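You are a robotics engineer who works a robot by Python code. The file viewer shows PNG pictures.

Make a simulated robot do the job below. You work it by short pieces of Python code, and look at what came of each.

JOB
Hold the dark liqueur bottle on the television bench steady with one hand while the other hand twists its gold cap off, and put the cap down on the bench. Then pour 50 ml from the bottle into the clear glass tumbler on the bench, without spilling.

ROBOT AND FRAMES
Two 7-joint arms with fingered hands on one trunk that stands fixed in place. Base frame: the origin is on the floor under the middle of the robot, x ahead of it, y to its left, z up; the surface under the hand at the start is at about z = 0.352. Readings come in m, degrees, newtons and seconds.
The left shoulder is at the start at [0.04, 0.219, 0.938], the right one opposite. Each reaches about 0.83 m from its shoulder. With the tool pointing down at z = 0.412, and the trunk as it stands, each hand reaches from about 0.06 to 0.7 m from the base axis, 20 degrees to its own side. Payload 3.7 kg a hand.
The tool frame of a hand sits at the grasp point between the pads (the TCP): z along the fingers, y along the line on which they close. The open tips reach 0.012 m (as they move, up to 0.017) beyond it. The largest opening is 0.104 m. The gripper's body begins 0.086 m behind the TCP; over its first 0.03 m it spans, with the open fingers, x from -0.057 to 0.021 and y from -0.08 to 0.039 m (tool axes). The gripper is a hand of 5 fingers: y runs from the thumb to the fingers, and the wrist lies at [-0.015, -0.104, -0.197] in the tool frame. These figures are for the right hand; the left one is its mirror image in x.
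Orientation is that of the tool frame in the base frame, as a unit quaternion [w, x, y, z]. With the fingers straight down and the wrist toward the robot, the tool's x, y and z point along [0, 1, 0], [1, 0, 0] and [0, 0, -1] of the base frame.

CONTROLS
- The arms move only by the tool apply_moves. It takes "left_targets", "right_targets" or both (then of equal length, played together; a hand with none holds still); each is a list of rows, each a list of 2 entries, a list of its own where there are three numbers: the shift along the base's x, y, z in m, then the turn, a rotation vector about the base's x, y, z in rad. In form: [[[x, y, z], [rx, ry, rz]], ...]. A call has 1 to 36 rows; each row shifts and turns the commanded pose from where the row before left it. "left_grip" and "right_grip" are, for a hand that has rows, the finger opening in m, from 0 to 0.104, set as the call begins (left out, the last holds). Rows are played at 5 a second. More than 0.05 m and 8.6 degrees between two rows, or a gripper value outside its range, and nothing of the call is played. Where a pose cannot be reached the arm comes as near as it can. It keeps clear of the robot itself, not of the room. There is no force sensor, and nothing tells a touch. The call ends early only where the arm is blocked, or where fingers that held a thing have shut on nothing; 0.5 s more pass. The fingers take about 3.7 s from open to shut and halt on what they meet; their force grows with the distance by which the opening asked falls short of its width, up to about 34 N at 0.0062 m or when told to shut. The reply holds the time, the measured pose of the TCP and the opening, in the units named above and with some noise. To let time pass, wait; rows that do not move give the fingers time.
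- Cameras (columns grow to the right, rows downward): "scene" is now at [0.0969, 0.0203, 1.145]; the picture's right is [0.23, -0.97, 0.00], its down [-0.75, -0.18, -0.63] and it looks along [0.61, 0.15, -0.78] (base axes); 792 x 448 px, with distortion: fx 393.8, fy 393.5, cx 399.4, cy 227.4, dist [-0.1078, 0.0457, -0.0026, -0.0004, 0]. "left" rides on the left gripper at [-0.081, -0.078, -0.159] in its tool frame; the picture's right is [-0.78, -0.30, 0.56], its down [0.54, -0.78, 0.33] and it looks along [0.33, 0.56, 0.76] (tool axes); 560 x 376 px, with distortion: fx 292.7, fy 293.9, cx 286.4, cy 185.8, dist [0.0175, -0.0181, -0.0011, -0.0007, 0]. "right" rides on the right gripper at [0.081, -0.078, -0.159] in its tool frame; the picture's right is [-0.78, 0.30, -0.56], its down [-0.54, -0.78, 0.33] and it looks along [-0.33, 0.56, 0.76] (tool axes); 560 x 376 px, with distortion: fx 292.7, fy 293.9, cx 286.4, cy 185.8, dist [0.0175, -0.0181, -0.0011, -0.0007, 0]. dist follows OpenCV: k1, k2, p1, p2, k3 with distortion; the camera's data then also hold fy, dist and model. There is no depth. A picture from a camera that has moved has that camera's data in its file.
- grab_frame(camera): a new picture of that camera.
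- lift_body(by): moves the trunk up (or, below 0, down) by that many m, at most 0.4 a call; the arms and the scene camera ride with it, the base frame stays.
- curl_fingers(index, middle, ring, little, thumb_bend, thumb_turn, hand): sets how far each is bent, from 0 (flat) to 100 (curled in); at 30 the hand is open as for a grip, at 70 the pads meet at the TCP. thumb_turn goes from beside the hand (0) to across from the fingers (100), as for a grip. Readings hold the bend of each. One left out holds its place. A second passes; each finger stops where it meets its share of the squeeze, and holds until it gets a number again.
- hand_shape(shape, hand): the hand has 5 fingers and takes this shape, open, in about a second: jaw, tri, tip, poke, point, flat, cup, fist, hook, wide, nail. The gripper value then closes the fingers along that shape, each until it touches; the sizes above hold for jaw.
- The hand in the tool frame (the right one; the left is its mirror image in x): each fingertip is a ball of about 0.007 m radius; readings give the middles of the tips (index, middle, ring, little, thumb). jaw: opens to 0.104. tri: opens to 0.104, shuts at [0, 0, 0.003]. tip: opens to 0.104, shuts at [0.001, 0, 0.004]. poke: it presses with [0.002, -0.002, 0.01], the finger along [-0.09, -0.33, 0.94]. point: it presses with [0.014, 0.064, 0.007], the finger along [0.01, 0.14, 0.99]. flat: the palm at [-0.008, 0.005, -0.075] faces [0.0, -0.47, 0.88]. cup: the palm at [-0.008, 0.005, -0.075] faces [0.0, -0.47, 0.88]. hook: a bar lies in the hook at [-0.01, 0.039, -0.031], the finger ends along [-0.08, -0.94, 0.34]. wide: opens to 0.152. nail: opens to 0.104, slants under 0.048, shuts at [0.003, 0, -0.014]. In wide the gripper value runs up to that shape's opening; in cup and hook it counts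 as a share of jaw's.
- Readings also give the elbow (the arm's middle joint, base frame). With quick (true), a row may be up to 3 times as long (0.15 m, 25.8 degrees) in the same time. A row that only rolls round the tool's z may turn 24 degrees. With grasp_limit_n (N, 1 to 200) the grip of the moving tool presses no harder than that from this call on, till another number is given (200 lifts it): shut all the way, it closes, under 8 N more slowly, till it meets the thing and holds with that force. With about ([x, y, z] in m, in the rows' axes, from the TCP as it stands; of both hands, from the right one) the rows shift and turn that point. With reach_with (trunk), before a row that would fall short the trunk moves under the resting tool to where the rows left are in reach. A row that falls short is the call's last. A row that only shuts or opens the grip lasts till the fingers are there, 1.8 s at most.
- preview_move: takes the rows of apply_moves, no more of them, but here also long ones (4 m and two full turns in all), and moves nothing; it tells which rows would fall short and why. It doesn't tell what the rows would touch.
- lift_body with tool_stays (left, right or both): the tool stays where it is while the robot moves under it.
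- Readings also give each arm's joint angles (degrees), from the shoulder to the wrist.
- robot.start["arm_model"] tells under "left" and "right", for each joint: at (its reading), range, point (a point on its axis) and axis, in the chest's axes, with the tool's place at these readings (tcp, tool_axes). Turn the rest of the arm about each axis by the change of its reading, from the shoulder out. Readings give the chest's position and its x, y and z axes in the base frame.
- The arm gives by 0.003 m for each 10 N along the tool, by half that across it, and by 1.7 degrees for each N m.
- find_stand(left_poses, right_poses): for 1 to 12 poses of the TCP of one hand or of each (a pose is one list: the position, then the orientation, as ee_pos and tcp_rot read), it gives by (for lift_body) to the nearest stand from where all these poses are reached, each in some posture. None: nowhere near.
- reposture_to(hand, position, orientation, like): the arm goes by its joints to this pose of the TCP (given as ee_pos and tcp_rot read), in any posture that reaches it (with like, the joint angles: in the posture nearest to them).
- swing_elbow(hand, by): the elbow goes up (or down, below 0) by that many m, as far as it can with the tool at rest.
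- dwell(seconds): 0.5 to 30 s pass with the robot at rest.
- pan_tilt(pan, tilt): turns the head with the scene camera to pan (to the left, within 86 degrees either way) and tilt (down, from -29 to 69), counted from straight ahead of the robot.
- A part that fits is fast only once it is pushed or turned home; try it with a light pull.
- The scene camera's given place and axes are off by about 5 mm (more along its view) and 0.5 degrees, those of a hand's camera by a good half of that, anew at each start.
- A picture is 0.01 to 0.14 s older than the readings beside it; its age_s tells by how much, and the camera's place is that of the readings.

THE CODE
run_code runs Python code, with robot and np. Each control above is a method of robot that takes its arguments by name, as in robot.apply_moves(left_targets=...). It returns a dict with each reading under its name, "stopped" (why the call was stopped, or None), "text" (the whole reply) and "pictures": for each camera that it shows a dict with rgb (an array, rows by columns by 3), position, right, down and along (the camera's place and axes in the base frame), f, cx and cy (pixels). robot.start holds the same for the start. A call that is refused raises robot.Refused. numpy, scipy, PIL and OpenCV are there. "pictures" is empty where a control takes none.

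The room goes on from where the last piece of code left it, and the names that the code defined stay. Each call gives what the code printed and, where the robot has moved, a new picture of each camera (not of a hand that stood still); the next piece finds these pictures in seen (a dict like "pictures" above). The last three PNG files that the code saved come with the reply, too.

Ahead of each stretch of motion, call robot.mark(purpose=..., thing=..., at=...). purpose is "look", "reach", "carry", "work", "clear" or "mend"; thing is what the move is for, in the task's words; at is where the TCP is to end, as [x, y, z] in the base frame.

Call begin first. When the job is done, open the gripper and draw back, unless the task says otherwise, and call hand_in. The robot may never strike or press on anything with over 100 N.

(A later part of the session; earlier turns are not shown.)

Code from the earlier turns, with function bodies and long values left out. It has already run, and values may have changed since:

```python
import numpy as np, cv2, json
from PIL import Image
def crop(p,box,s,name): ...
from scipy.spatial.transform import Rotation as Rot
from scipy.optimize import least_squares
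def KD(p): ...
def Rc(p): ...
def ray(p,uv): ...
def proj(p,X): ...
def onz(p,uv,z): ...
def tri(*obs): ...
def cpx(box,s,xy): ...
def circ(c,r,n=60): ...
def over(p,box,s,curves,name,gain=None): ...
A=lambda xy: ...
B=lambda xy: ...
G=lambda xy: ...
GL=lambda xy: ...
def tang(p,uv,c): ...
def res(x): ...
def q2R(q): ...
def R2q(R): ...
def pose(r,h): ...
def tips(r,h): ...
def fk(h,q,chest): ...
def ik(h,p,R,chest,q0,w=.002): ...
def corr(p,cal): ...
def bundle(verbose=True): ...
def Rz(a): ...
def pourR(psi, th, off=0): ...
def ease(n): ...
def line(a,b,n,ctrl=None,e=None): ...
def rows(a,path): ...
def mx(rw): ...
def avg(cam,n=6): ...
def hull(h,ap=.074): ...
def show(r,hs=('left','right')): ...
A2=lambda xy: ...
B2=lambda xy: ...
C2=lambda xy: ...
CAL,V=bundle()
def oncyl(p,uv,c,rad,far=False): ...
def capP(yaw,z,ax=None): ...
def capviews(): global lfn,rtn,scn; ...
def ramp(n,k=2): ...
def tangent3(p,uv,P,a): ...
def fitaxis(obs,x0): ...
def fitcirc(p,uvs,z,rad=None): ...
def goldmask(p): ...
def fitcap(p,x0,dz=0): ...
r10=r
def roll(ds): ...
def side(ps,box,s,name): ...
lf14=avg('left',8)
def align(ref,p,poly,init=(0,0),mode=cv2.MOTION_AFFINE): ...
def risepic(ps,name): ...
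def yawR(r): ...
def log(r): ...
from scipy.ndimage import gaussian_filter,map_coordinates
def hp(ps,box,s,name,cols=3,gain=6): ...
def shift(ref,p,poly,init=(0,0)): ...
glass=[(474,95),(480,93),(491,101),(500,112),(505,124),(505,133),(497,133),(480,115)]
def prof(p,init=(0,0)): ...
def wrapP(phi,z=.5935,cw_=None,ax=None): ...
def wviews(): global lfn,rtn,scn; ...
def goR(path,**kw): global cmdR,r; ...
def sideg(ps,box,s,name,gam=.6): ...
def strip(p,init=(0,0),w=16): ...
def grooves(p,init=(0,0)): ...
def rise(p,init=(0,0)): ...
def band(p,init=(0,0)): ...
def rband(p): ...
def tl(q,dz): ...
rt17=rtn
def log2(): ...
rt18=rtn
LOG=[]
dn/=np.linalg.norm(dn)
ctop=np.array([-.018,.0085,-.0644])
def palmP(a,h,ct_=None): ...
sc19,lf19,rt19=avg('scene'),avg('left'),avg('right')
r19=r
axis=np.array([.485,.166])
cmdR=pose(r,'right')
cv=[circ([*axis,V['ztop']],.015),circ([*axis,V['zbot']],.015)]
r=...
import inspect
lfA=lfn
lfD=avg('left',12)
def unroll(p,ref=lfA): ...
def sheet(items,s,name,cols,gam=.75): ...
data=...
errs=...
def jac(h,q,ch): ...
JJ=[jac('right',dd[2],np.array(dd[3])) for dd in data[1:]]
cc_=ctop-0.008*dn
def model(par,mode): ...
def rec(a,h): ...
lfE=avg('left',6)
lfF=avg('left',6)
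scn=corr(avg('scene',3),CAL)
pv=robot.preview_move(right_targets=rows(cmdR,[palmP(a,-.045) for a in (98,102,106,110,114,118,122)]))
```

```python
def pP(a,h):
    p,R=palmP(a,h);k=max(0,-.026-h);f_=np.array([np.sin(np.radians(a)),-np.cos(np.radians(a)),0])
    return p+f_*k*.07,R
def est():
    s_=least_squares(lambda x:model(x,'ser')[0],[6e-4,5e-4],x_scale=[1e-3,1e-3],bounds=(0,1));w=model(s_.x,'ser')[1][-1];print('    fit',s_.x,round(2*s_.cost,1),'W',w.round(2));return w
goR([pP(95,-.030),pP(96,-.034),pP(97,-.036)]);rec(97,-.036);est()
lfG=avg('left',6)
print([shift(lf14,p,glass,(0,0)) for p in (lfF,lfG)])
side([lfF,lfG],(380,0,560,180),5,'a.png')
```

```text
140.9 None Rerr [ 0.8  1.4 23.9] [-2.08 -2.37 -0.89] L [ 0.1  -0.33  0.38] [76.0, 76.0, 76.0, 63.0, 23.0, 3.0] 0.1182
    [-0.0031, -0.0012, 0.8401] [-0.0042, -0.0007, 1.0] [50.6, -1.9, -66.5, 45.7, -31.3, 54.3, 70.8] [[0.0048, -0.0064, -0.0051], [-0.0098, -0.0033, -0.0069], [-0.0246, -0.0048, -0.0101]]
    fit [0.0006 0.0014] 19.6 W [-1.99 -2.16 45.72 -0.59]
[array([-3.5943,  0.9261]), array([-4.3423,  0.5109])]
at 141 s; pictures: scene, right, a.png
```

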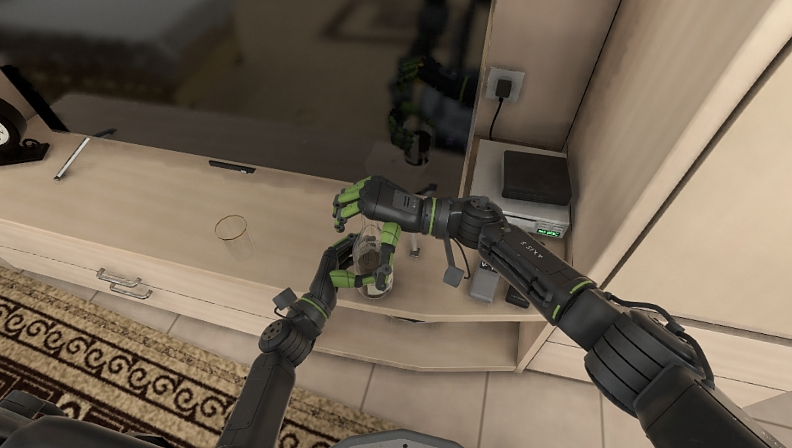

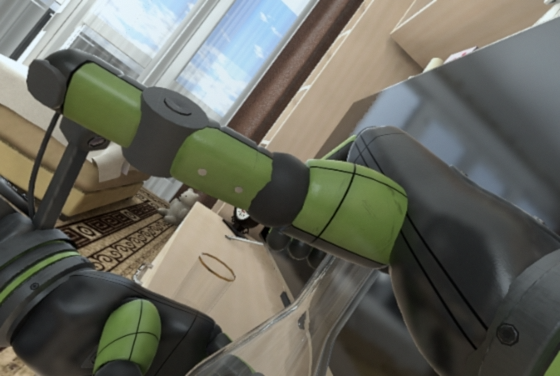

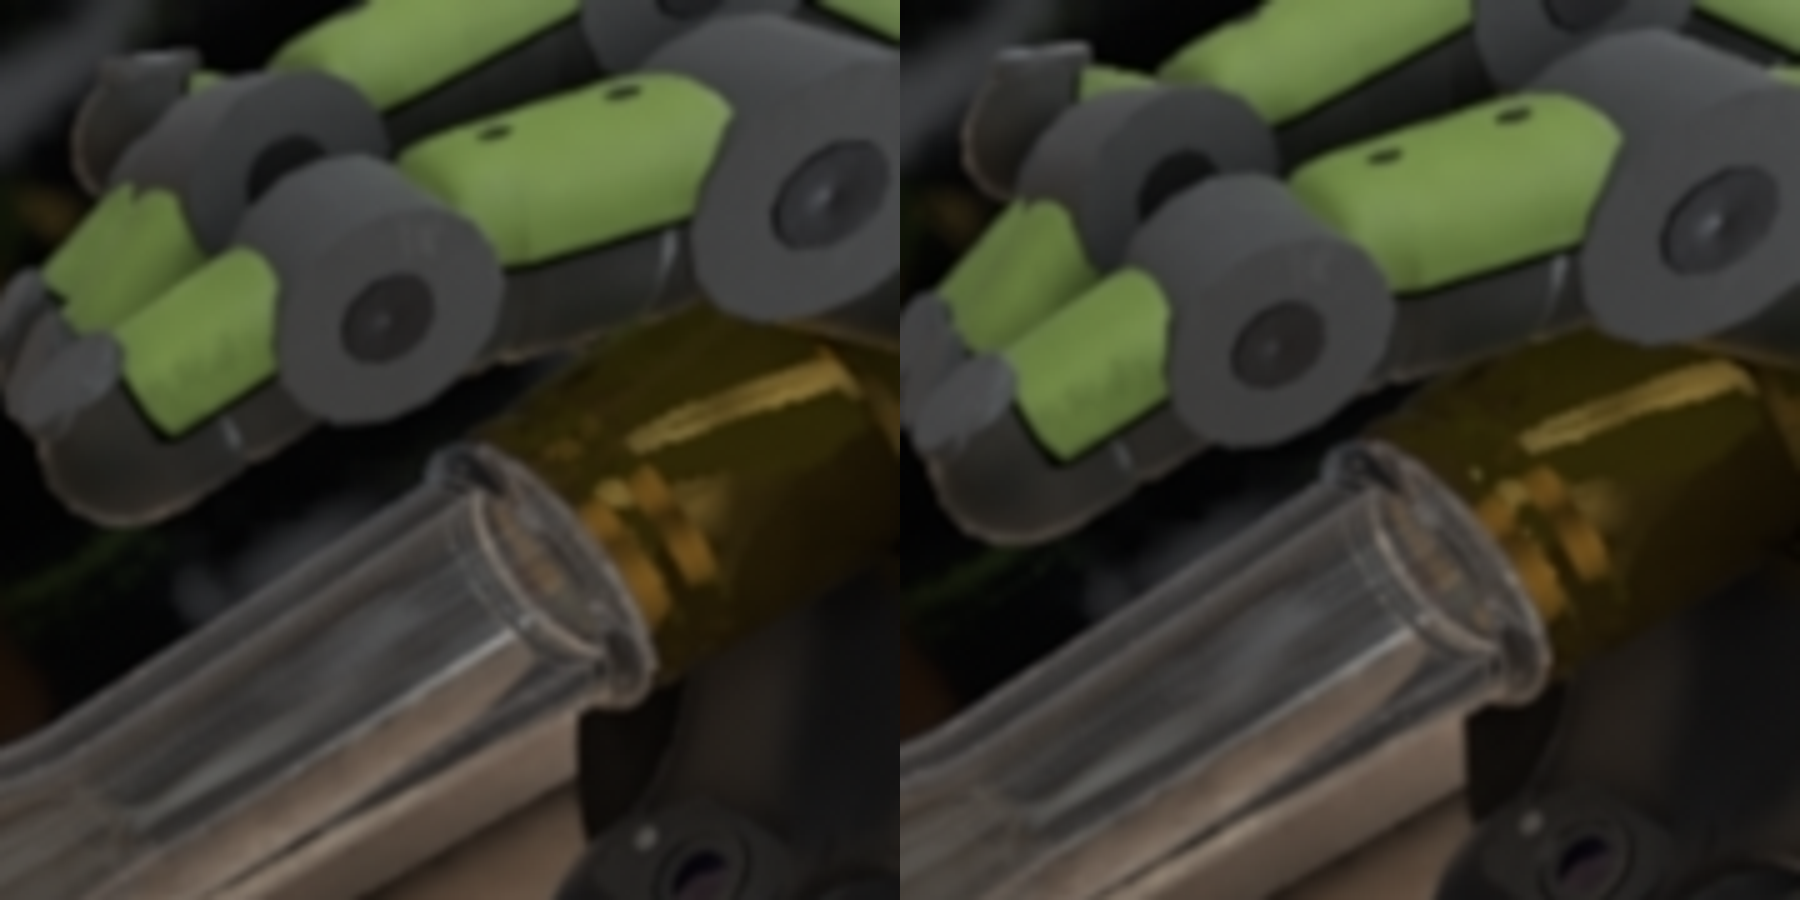

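```python
goR([pP(98.5,-.036),pP(100,-.036)]);rec(100,-.036);est()
lfH=avg('left',6)
print([shift(lf14,p,glass,(0,0)) for p in (lfG,lfH)],[rise(p) for p in (lfF,lfG,lfH)])
side([lfG,lfH],(380,0,560,180),5,'a.png')
side([lfA,lfG,lfH],(220,160,340,310),5,'b.png')
```

```text
142.1 stopped in row 2 (right hand): the arm was blocked; the commanded pose is now the measured one Rerr [ 6.3  3.5 24.2] [-3.77 -3.44 -0.94] L [-0.   -0.18  0.57] [76.0, 76.0, 77.0, 62.0, 23.0, 3.0] 0.1182
    [-0.0006, 0.0013, 0.84] [0.0001, 0.0007, 1.0] [54.3, -2.5, -71.3, 43.1, -27.9, 56.4, 70.3] [[0.0048, -0.0064, -0.0051], [-0.0098, -0.0033, -0.0069], [-0.0255, -0.0083, -0.0125]]
    fit [0.0007 0.    ] 128.6 W [ 2.97  5.19 56.03 -1.07]
[array([-4.3423,  0.5109]), array([-6.3203, -5.5537])] [np.float64(-0.4), np.float64(-0.6000000000000001), np.float64(-0.05)]
at 142 s; pictures: scene, right, a.png, b.png
```

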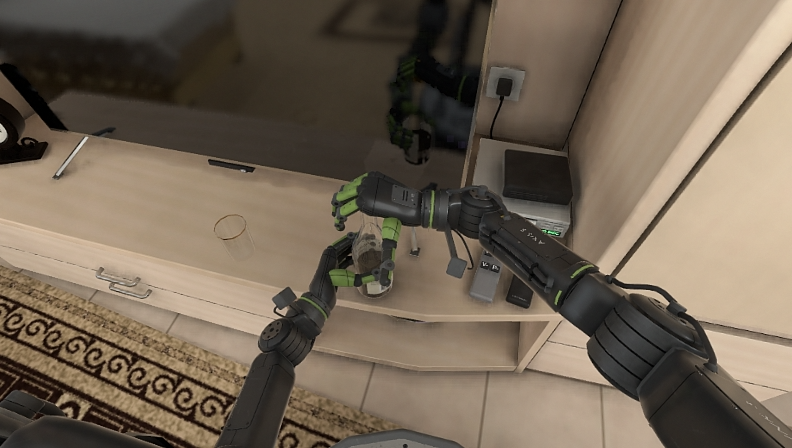

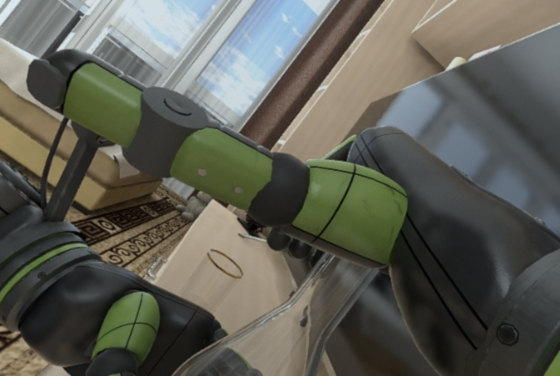

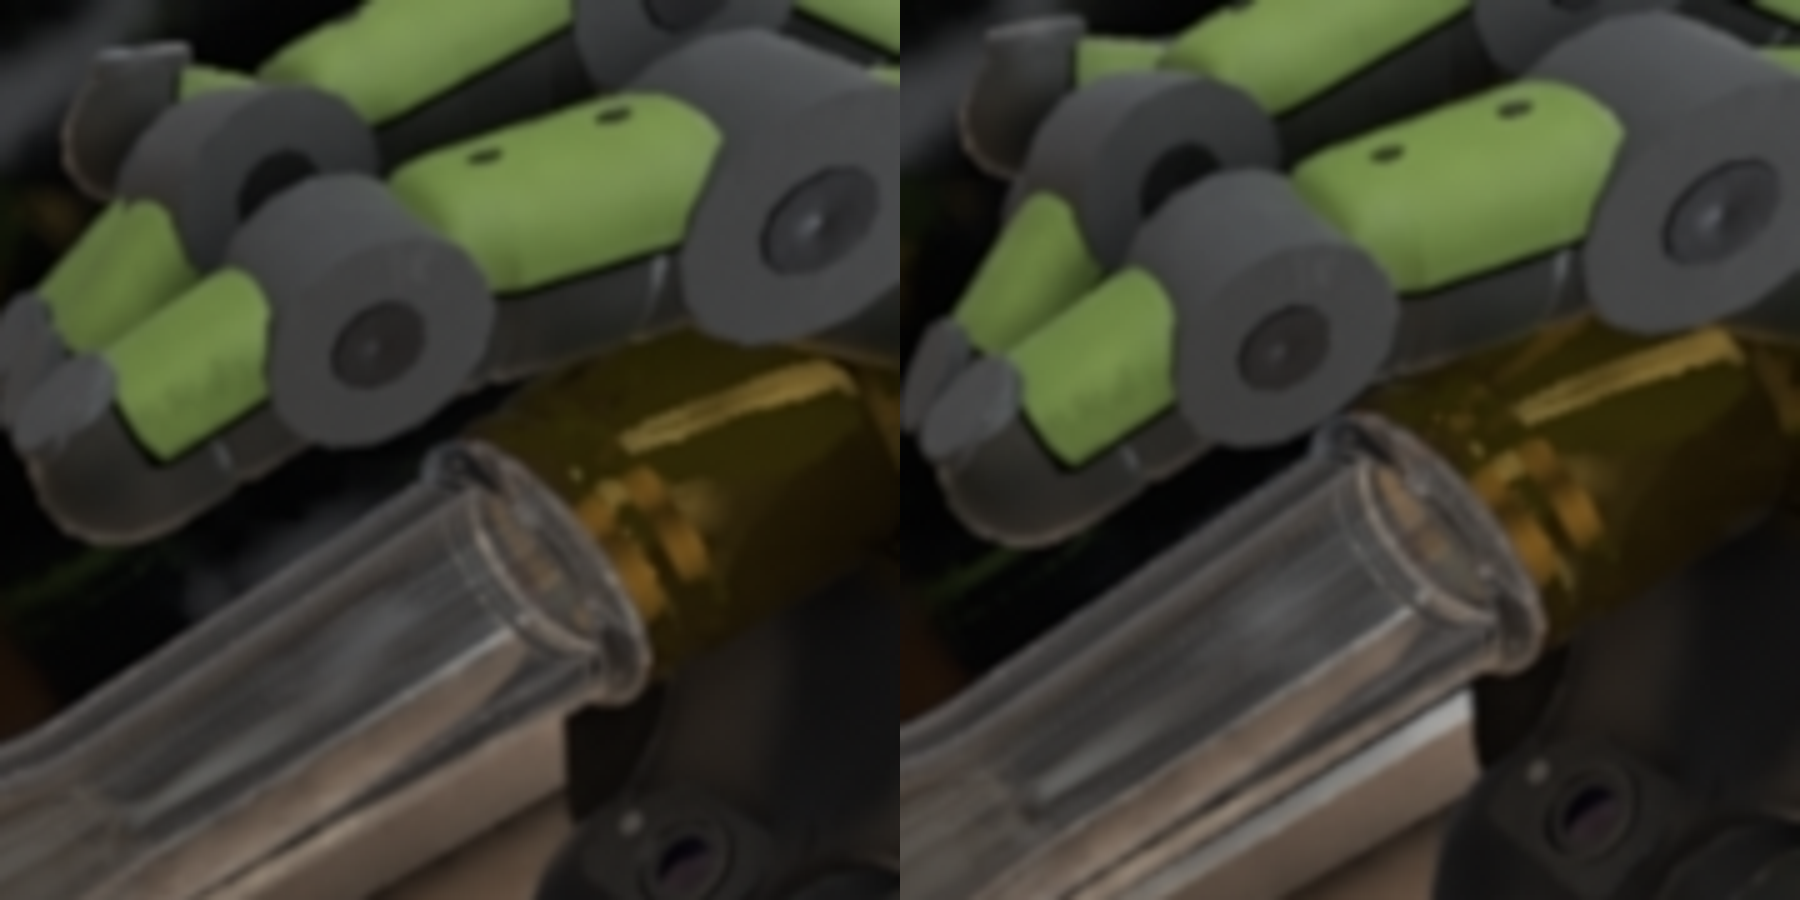

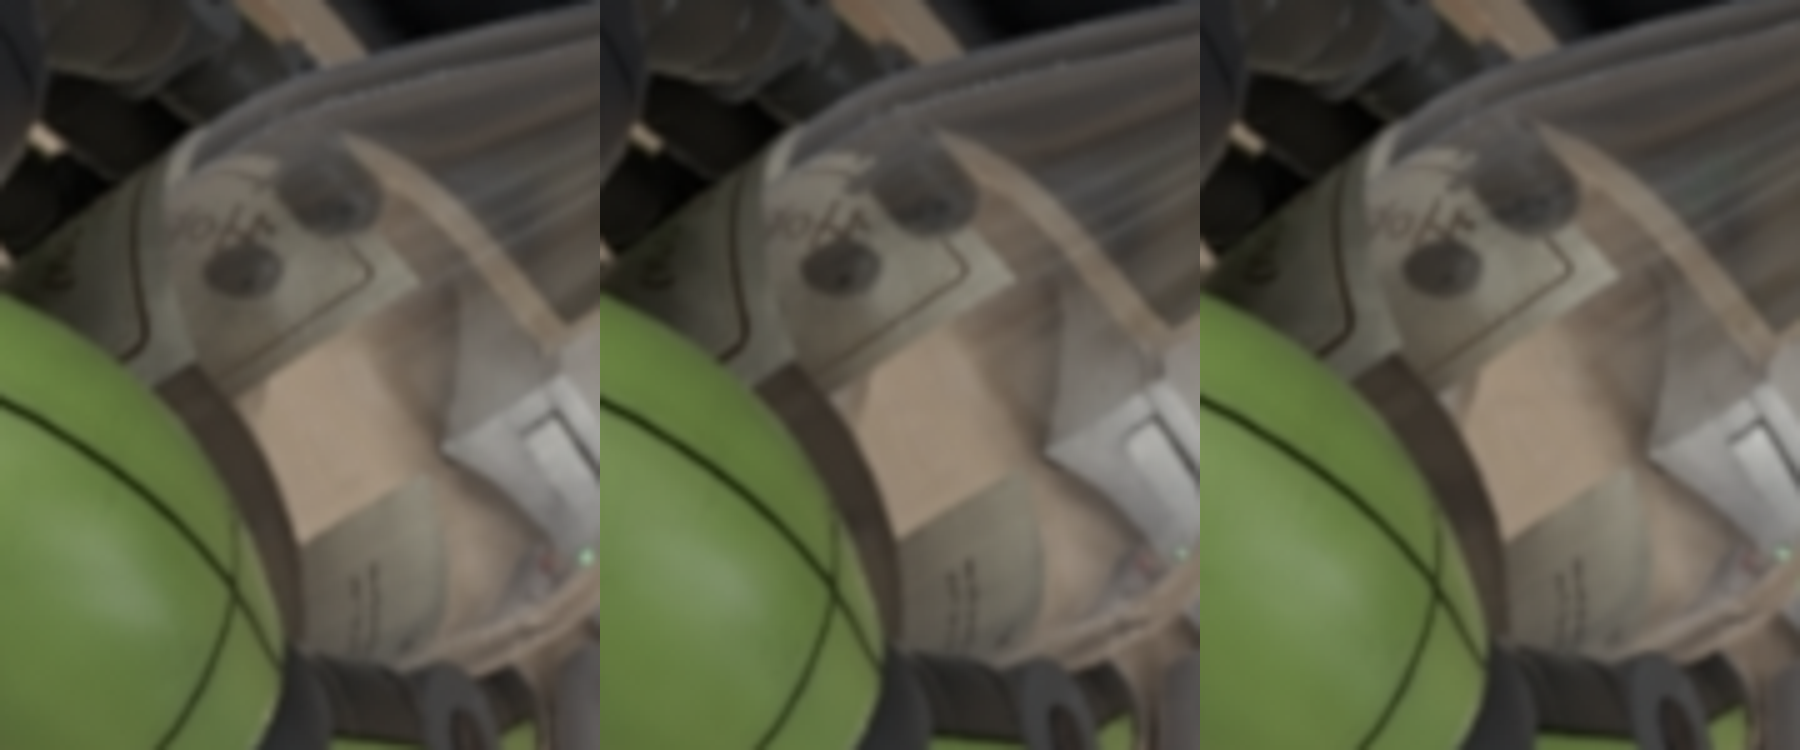

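```python
cmdR=pose(r,'right');show(r)
rH=r
pR,RR=pose(r,'right');cam_=corr(lfH,CAL)
def toolplane(cam_,px,x,pR,RR):
    v=ray(cam_,px);v=np.array(v).reshape(-1)[-3:];o=(np.array(cam_['position'])-pR)@RR;v=v@RR;return o+v*(x-o[0])/v[0]
uu=np.array([0,.882,.471]);nn=np.array([0,-.471,.882]);P0=np.array([-.008,.005,-.075])
un=lambda p:np.array([(np.array(p)-P0)@uu,(np.array(p)-P0)@nn])
for x in (.012,.014,.016,.018):
    a1=toolplane(cam_,(380+(1284-900)/5,349/5),x,pR,RR);a2=toolplane(cam_,(380+(1726-900)/5,213/5),x,pR,RR)
    print(x,'DIP',a1,un(a1),'PIP',a2,un(a2))
for t_ in r['right_fingertips']: print(t_,un(t_))
for k in ['r2','r3','r4','r6','r7','r10','r12','r19']:
    q=globals()[k];print(k,q['t'],q['right_shape'],q['right_bend'],[un(t_).round(4).tolist() for t_ in q['right_fingertips'][:3]])
Image.fromarray(lfH['rgb']).resize((1120,752)).save('a.png')
scn=avg('scene',6);over(corr(scn,CAL),(310,150,450,270),7,cv+[tips(r,'right')],'b.png')
```

```text
t 142.1 stopped stopped in row 2 (right hand): the arm was blocked; the commanded pose is now the measured one
left [0.4939, 0.1592, 0.4501] [0.63, 0.324, 0.628, -0.323] gap 0.0562 bend [49.0, 49.0, 48.0, 49.0, 49.0, 99.0] 
  tips [[-0.0069, 0.0353, 0.0036], [0.0104, 0.035, 0.0043], [0.0274, 0.0363, 0.0003], [0.0429, 0.0372, -0.0119], [-0.0021, -0.0393, 0.003]] 
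  q [-7.7, -0.7, 8.1, 84.0, 116.9, -29.1, -29.8] elbow [0.0163, 0.2191, 0.5205]
right [0.4655, 0.2162, 0.5513] [-0.015, -0.082, 0.886, 0.456] gap 0.1182 bend [76.0, 76.0, 77.0, 62.0, 23.0, 3.0] 
  tips [[0.0048, -0.0064, -0.0051], [-0.0098, -0.0033, -0.0069], [-0.0255, -0.0083, -0.0125], [-0.0407, 0.0156, -0.0089], [0.1082, -0.0364, -0.0833]] 
  q [54.3, -2.5, -71.3, 43.1, -27.9, 56.4, 70.3] elbow [0.3001, -0.1857, 0.6582]
0.012 DIP [ 0.012   0.0073 -0.0179] [0.0289 0.0492] PIP [ 0.012   0.0233 -0.0421] [0.0316 0.0204]
0.014 DIP [ 0.014   0.0075 -0.0168] [0.0296 0.0502] PIP [ 0.014   0.0232 -0.0405] [0.0323 0.0219]
0.016 DIP [ 0.016   0.0077 -0.0156] [0.0303 0.0511] PIP [ 0.016   0.023  -0.0389] [0.0329 0.0233]
0.018 DIP [ 0.018   0.0078 -0.0145] [0.031 0.052] PIP [ 0.018   0.0229 -0.0373] [0.0336 0.0248]
[0.0048, -0.0064, -0.0051] [0.0229 0.067 ]
[-0.0098, -0.0033, -0.0069] [0.0248 0.064 ]
[-0.0255, -0.0083, -0.0125] [0.0177 0.0614]
[-0.0407, 0.0156, -0.0089] [0.0405 0.0533]
[0.1082, -0.0364, -0.0833] [-0.0404  0.0122]
r2 6.6 jaw [50.0, 50.0, 50.0, 50.0, 50.0, 100.0] [[0.0621, 0.0562], [0.0622, 0.0559], [0.0603, 0.0527]]
r3 10.9 jaw [50.0, 50.0, 50.0, 50.0, 50.0, 100.0] [[0.0621, 0.0562], [0.0622, 0.0559], [0.0603, 0.0527]]
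r4 14.3 jaw [70.0, 57.0, 65.0, 67.0, 62.0, 100.0] [[0.0406, 0.066], [0.0529, 0.0622], [0.0434, 0.0623]]
r6 19.9 jaw [62.0, 75.0, 73.0, 71.0, 78.0, 100.0] [[0.0443, 0.0678], [0.0238, 0.0699], [0.028, 0.0682]]
r7 21.2 jaw [68.0, 71.0, 71.0, 71.0, 65.0, 100.0] [[0.0386, 0.0696], [0.0353, 0.0708], [0.0337, 0.0669]]
r10 28.1 tri [61.0, 61.0, 100.0, 100.0, 59.0, 100.0] [[0.049, 0.0631], [0.049, 0.0629], [-0.0054, 0.0171]]
r12 31.3 tri [52.0, 53.0, 95.0, 96.0, 52.0, 100.0] [[0.0598, 0.058], [0.059, 0.0581], [-0.0019, 0.0231]]
r19 126.3 fingers [27.0, 25.0, 25.0, 25.0, 22.0, 3.0] [[0.0856, 0.0402], [0.0922, 0.0392], [0.0878, 0.0353]]
at 142 s; pictures: a.png, b.png
```

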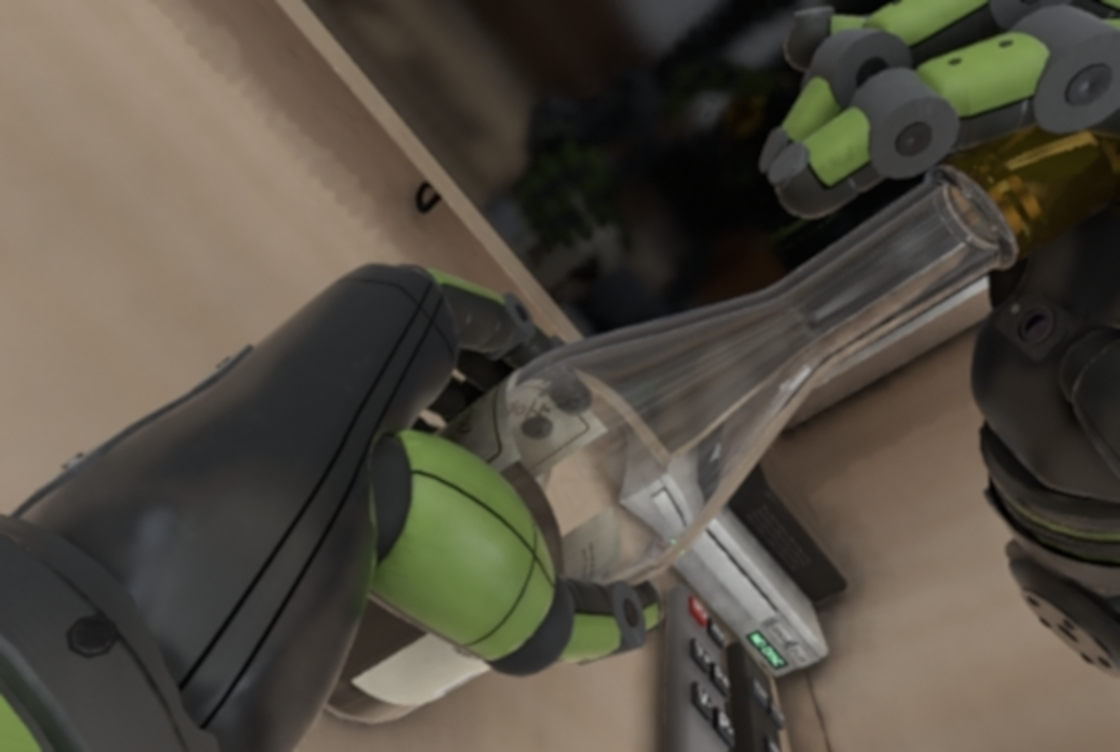

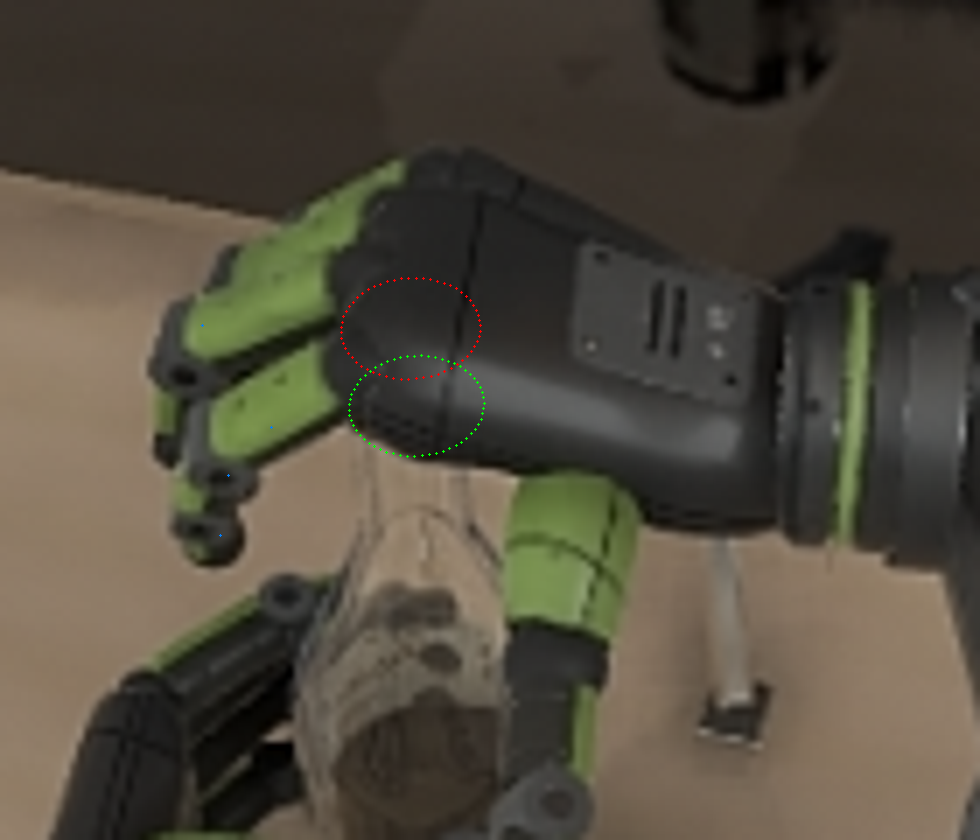

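```python
for nm,px,x in (('mDIP',(438,33.6),-.002),('mPIP',(508,-3),0.),('heel1',(494,160),-.016),('heel2',(487,185),-.016),('fl',(490,215),-.016),('fl2',(503,275),-.016),('heel0',(497,138),-.016)):
    a1=toolplane(cam_,px,x,pR,RR);print(nm,a1,un(a1))
sc_=corr(scn,CAL)
for nm,px,x in (('mPIP',(310+185/7,150+375/7),0.),('iPIP',(310+230/7,150+488/7),.014),('iDIP',(310+195/7,150+535/7),.013)):
    a1=toolplane(sc_,px,x,pR,RR);print(nm,a1,un(a1))
for (a,h,q,ch,ee),e in zip(data[1:],errs):
    c=pP(a,h);p=c[0]+np.array(e[:3])/1000;R=Rot.from_rotvec(np.radians(e[3:])).as_matrix()@c[1]
    ct=(np.r_[axis,.604]-p)@R;print(a,h,ct,un(ct),np.degrees(np.arccos(-(R@nn)[2])).round(1))
over(corr(lfH,CAL),(370,0,560,140),6,[tips(r,'right')],'a.png',gain=1.6)
over(corr(lfA,CAL),(370,0,560,140),6,[],'b.png',gain=2.2)
over(corr(lf19,CAL),(280,0,560,200),4,[],'c.png',gain=1.5)
```

```text
mDIP [-0.002   0.0158 -0.0116] [0.0393 0.0508]
mPIP [ 0.      0.0327 -0.0283] [0.0464 0.0282]
heel1 [-0.016  -0.0304 -0.0798] [-0.0335  0.0124]
heel2 [-0.016  -0.0454 -0.0865] [-0.0499  0.0136]
fl [-0.016  -0.0641 -0.1022] [-0.0737  0.0086]
fl2 [-0.016  -0.1097 -0.1467] [-0.135  -0.0092]
heel0 [-0.016 -0.019 -0.073] [-0.0202  0.013 ]
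mPIP [ 0.      0.0355 -0.0329] [0.0468 0.0228]
iPIP [ 0.014   0.013  -0.0288] [0.0288 0.037 ]
iDIP [ 0.013   0.0029 -0.0088] [0.0294 0.0594]
65 -0.009 [-0.0178  0.0145 -0.0682] [0.0116 0.0015] 30.2
65 -0.017 [-0.0175  0.0167 -0.0689] [ 0.0132 -0.0001] 30.0
69 -0.02 [-0.0184  0.016  -0.0692] [ 0.0124 -0.    ] 29.9
75 -0.02 [-0.0186  0.0157 -0.0701] [ 0.0117 -0.0007] 29.6
89 -0.02 [-0.0192  0.0159 -0.0698] [ 0.0121 -0.0005] 29.3
92 -0.026 [-0.0193  0.0155 -0.0722] [ 0.0106 -0.0025] 28.9
94.5 -0.026 [-0.0198  0.0158 -0.0714] [ 0.0113 -0.0019] 28.8
97 -0.036 [-0.019   0.0148 -0.0719] [ 0.0101 -0.0019] 28.2
100 -0.036 [-0.0138  0.0115 -0.0732] [ 0.0066 -0.0015] 26.3
at 142 s; pictures: a.png, b.png, c.png
```

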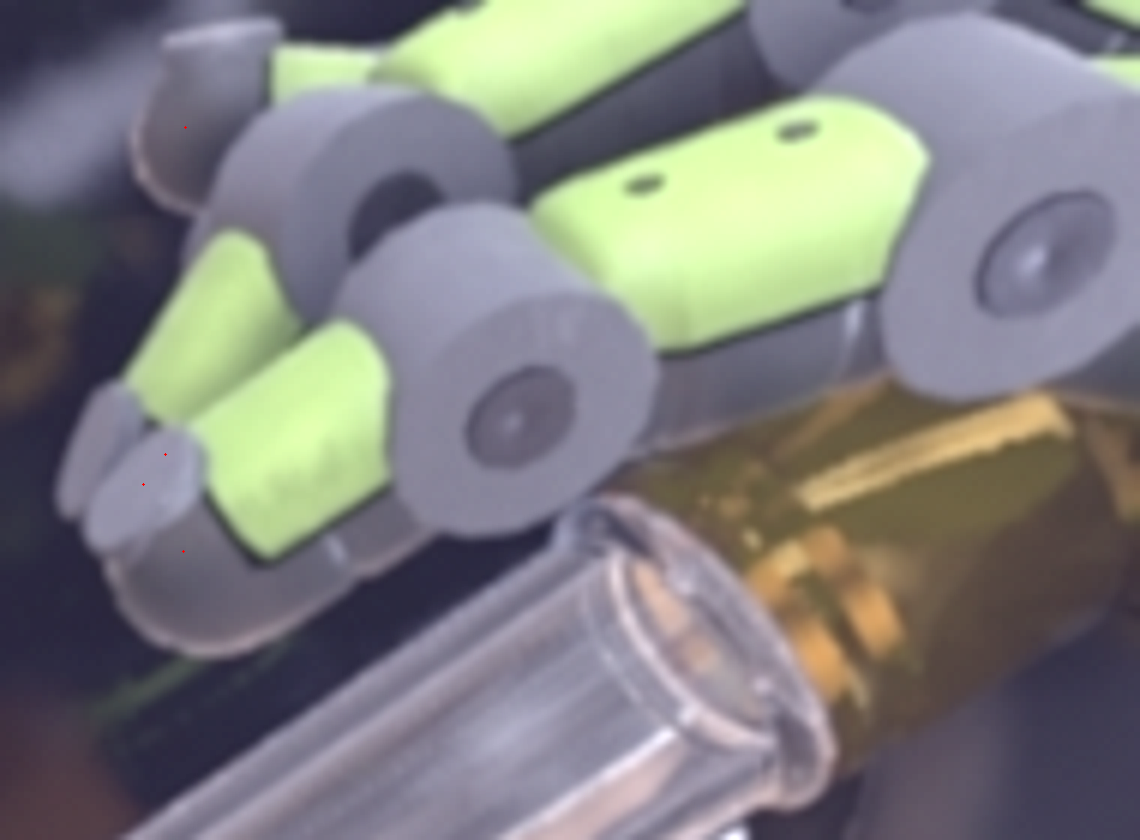

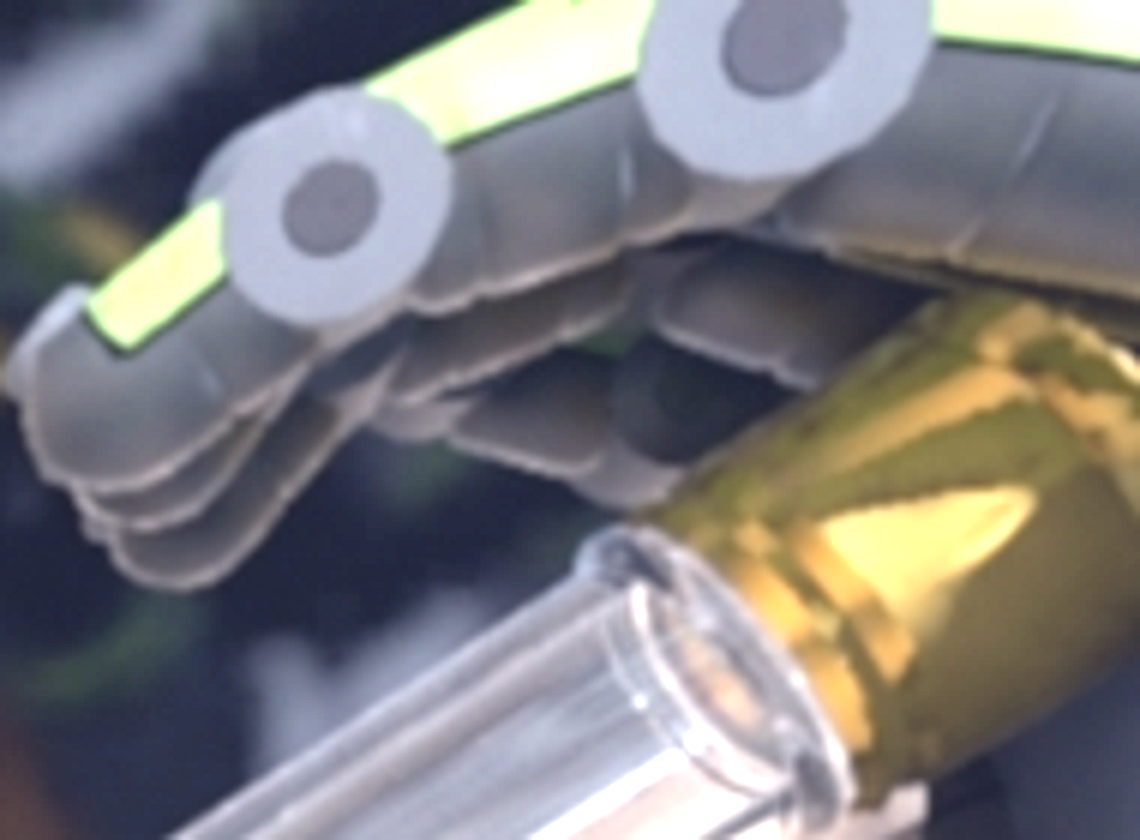

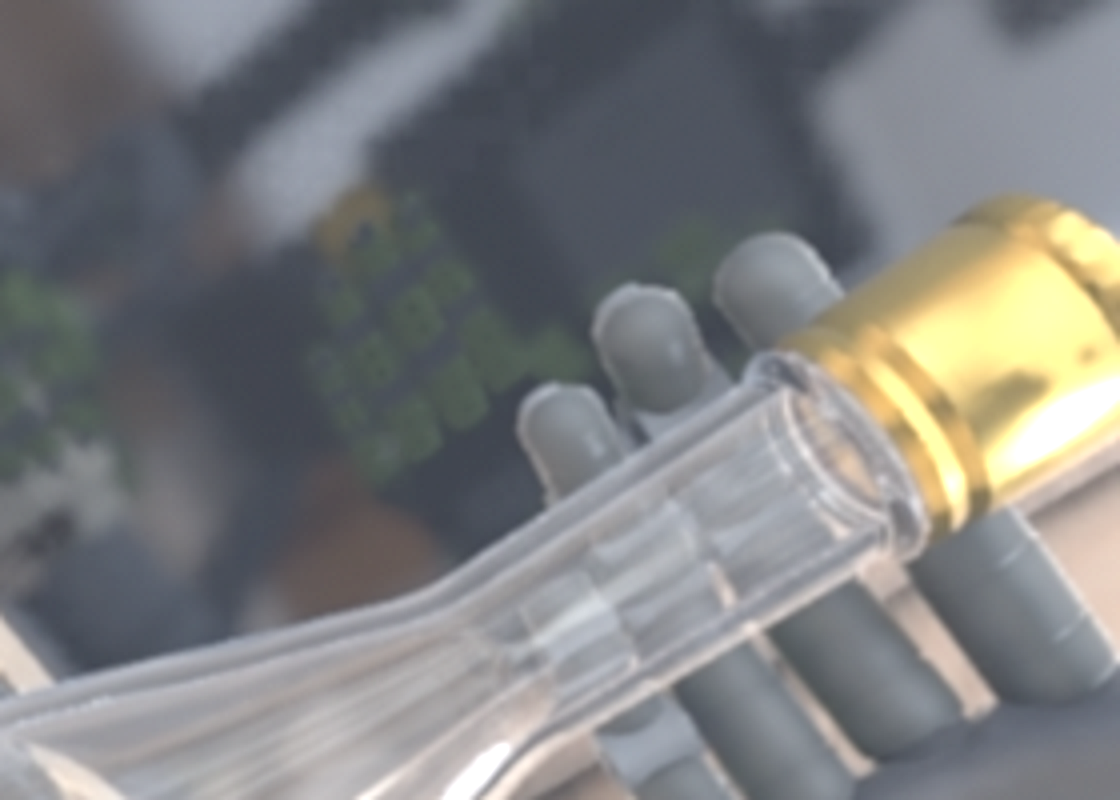

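```python
it=[]
PS=[('rt17',rt17),('rt18',rt18)]+[('L%d'%i,l[1]) for i,l in enumerate(LOG)]+[('rt19',rt19)]
for k,p in PS:
    u=np.array(proj(corr(p,CAL),np.array([[*axis,.596]]))).reshape(-1)[:2].round().astype(int)
    u=np.clip(u,[45,45],[515,331]);it.append((k,p,(u[0]-45,u[1]-45,u[0]+45,u[1]+45)));print(k,u,np.degrees(np.arctan2(*(np.array(p['position'])[:2]-axis)[::-1])).round(1))
sheet(it,6,'a.png',3)
```

```text
rt17 [274 236] -130.7
rt18 [284 232] -139.5
L0 [276 236] -131.2
L1 [274 237] -126.6
L2 [275 236] -122.3
L3 [275 236] -117.6
L4 [273 238] -112.6
L5 [273 238] -107.9
rt19 [271 238] -107.4
at 142 s; pictures: a.png
```

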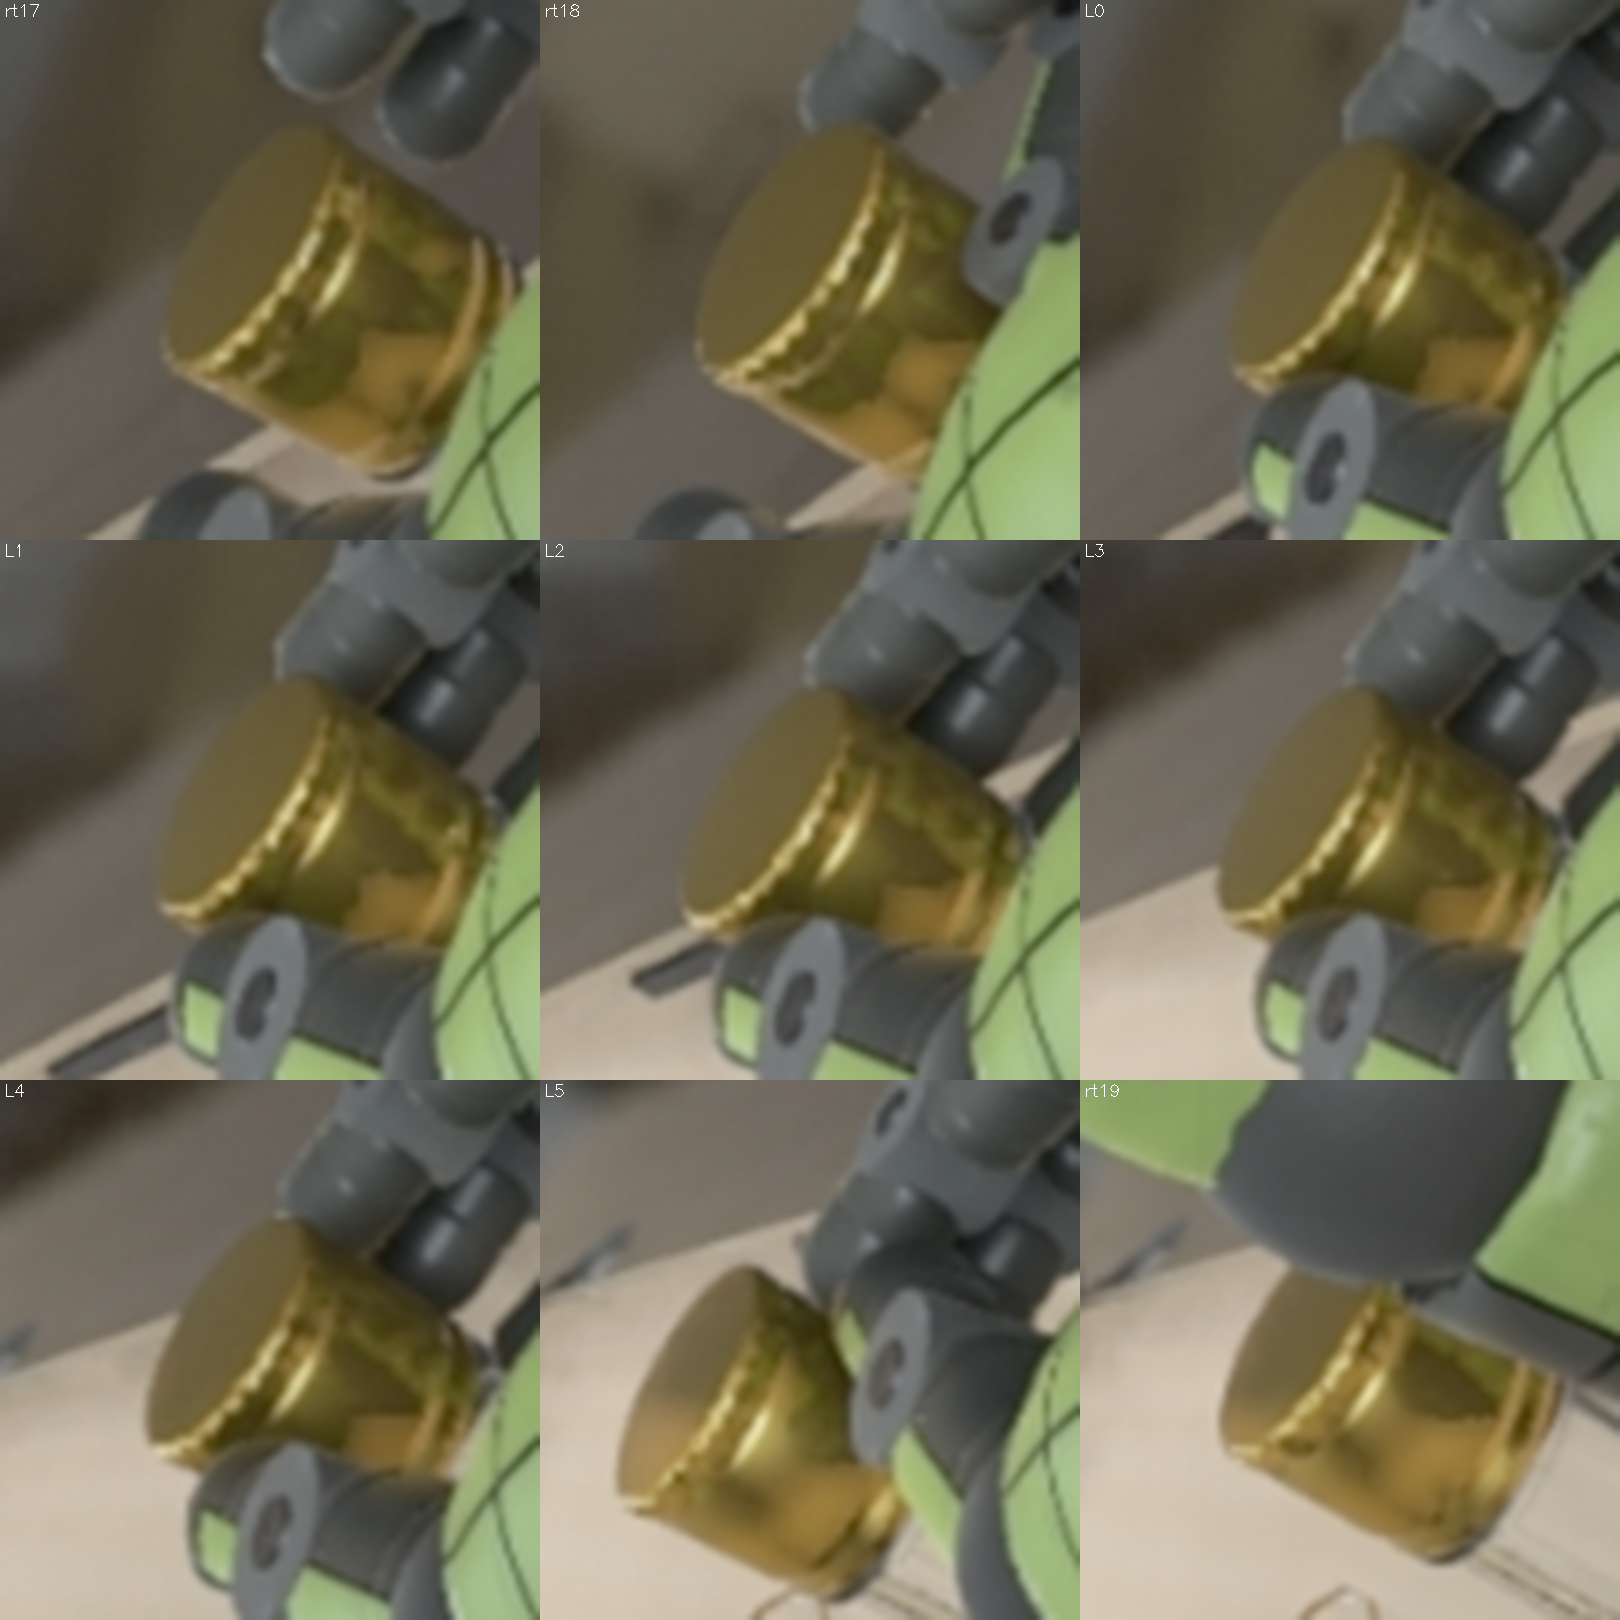

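```python
def knurl(p,c=None,dz=-.003):
    q=corr(p,CAL);c=fitcap(p,axis,dz) if c is None else c
    az=np.radians(np.arange(-200,-60,.2));zz=np.arange(.004,-.004,-.0001)+V['ztop']+dz
    P=np.stack(np.broadcast_arrays(c[0]+.0146*np.cos(az)[None],c[1]+.0146*np.sin(az)[None],zz[:,None]),-1)
    uv=proj(q,P.reshape(-1,3)).reshape(len(zz),len(az),2)
    return map_coordinates(p['rgbf'].mean(2),[uv[...,1],uv[...,0]],order=3),c
ims=[]
for k,p in PS:
    v,c=knurl(p);print(k,c);im=np.ascontiguousarray(np.clip((v-50)*1.7,0,255).astype(np.uint8));im[::4,::50]=255;cv2.putText(im,k,(2,14),0,.5,255);ims.append(im)
Image.fromarray(np.vstack(ims)).resize((1400,1440)).save('a.png')
```

```text
rt17 [0.4843 0.163 ]
rt18 [0.4838 0.1634]
L0 [0.4847 0.1658]
L1 [0.4844 0.1639]
L2 [0.4832 0.1657]
L3 [0.4832 0.1662]
L4 [0.4851 0.1674]
L5 [0.4787 0.1805]
rt19 [0.4844 0.1666]
at 142 s; pictures: a.png
```

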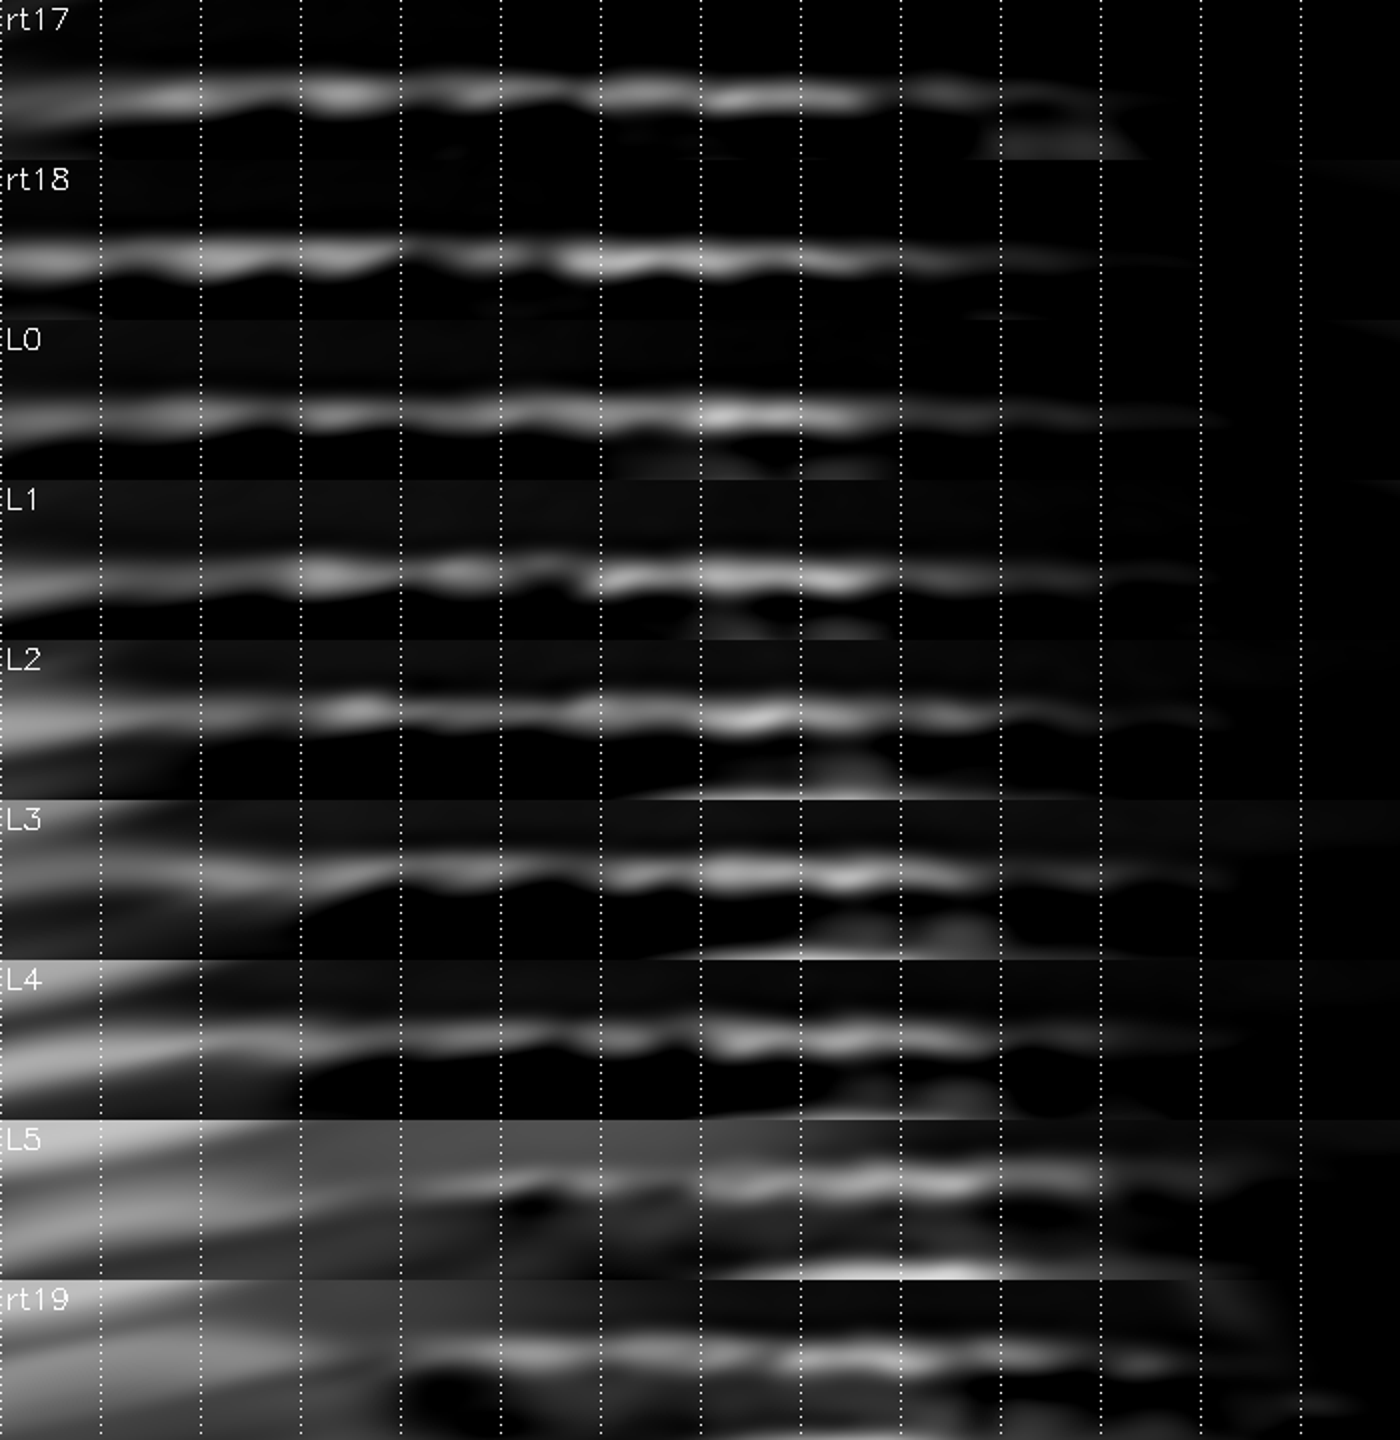

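```python
print(r19['right_fingertips'],r10['right_fingertips'])
def toolray(cam_,px,pR,RR):
    v=np.array(ray(cam_,px)).reshape(-1)[-3:];return (np.array(cam_['position'])-pR)@RR,v@RR/np.linalg.norm(v)
def tri2(rs):
    A=sum(np.eye(3)-np.outer(v,v) for o,v in rs);b=sum((np.eye(3)-np.outer(v,v))@o for o,v in rs);x=np.linalg.solve(A,b)
    return x,[np.linalg.norm(np.cross(x-o,v)).round(4) for o,v in rs]
c=palmP(65,-.017);e=errs[1];pA=c[0]+np.array(e[:3])/1000;RA=Rot.from_rotvec(np.radians(e[3:])).as_matrix()@c[1]
for nm,a_px,h_px in (('iDIP',(370+329/6,207/6),(370+521/6,416/6)),('iPIP',(370+785/6,35/6),(370+1046/6,254/6))):
    x,er=tri2([toolray(corr(lfA,CAL),a_px,pA,RA),toolray(corr(lfH,CAL),h_px,pR,RR)]);print(nm,x,un(x),er)
p19,R19=pose(r19,'right');c19=corr(lf19,CAL)
for nm,px in (('i base',(1050,660)),('i mid',(980,560)),('m base',(885,710)),('m mid',(815,605)),('r base',(770,760)),('r mid',(715,660)),('l',(640,740))):
    o,v=toolray(c19,(280+px[0]/4,px[1]/4),p19,R19)
    n0=0.0 if 'base' in nm else .008
    t=(n0-(o-P0)@nn)/(v@nn);x=o+t*v;print(nm,x,un(x))
print(proj(c19,tips(r19,'right')),[(280+a/4,b/4) for a,b in ((775,280),(645,330),(563,425))])
```

```text
[[0.006, 0.0616, 0.0008], [-0.0103, 0.0679, 0.003], [-0.0281, 0.0658, -0.0025], [-0.0457, 0.0602, -0.0224], [0.1082, -0.0364, -0.0833]] [[0.0093, 0.0185, 0.0037], [-0.0082, 0.0186, 0.0036], [-0.0248, -0.0078, -0.0625], [-0.036, -0.0086, -0.0682], [-0.0001, -0.0212, 0.0031]]
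iDIP [ 0.0161  0.0085 -0.0161] [0.0308 0.0503] [np.float64(0.0009), np.float64(0.0009)]
iPIP [ 0.0192  0.0236 -0.0368] [0.0344 0.025 ] [np.float64(0.0009), np.float64(0.0009)]
i base [ 0.0101  0.0235 -0.0651] [0.021 0.   ]
i mid [ 0.0109  0.0346 -0.0501] [0.0378 0.008 ]
m base [-0.0119  0.0284 -0.0625] [0.0265 0.    ]
m mid [-0.0107  0.0411 -0.0466] [0.0452 0.008 ]
r base [-0.0301  0.03   -0.0617] [0.0283 0.    ]
r mid [-0.0278  0.0415 -0.0464] [0.0457 0.008 ]
l [-0.0452  0.0364 -0.0492] [0.0398 0.008 ]
[[465.7177  71.1688]
 [436.3887  82.6346]
 [417.0494 106.2198]
 [409.8667 144.346 ]
 [678.4399 149.62  ]] [(473.75, 70.0), (441.25, 82.5), (420.75, 106.25)]
at 142 s; pictures: none, as the robot has not moved
```

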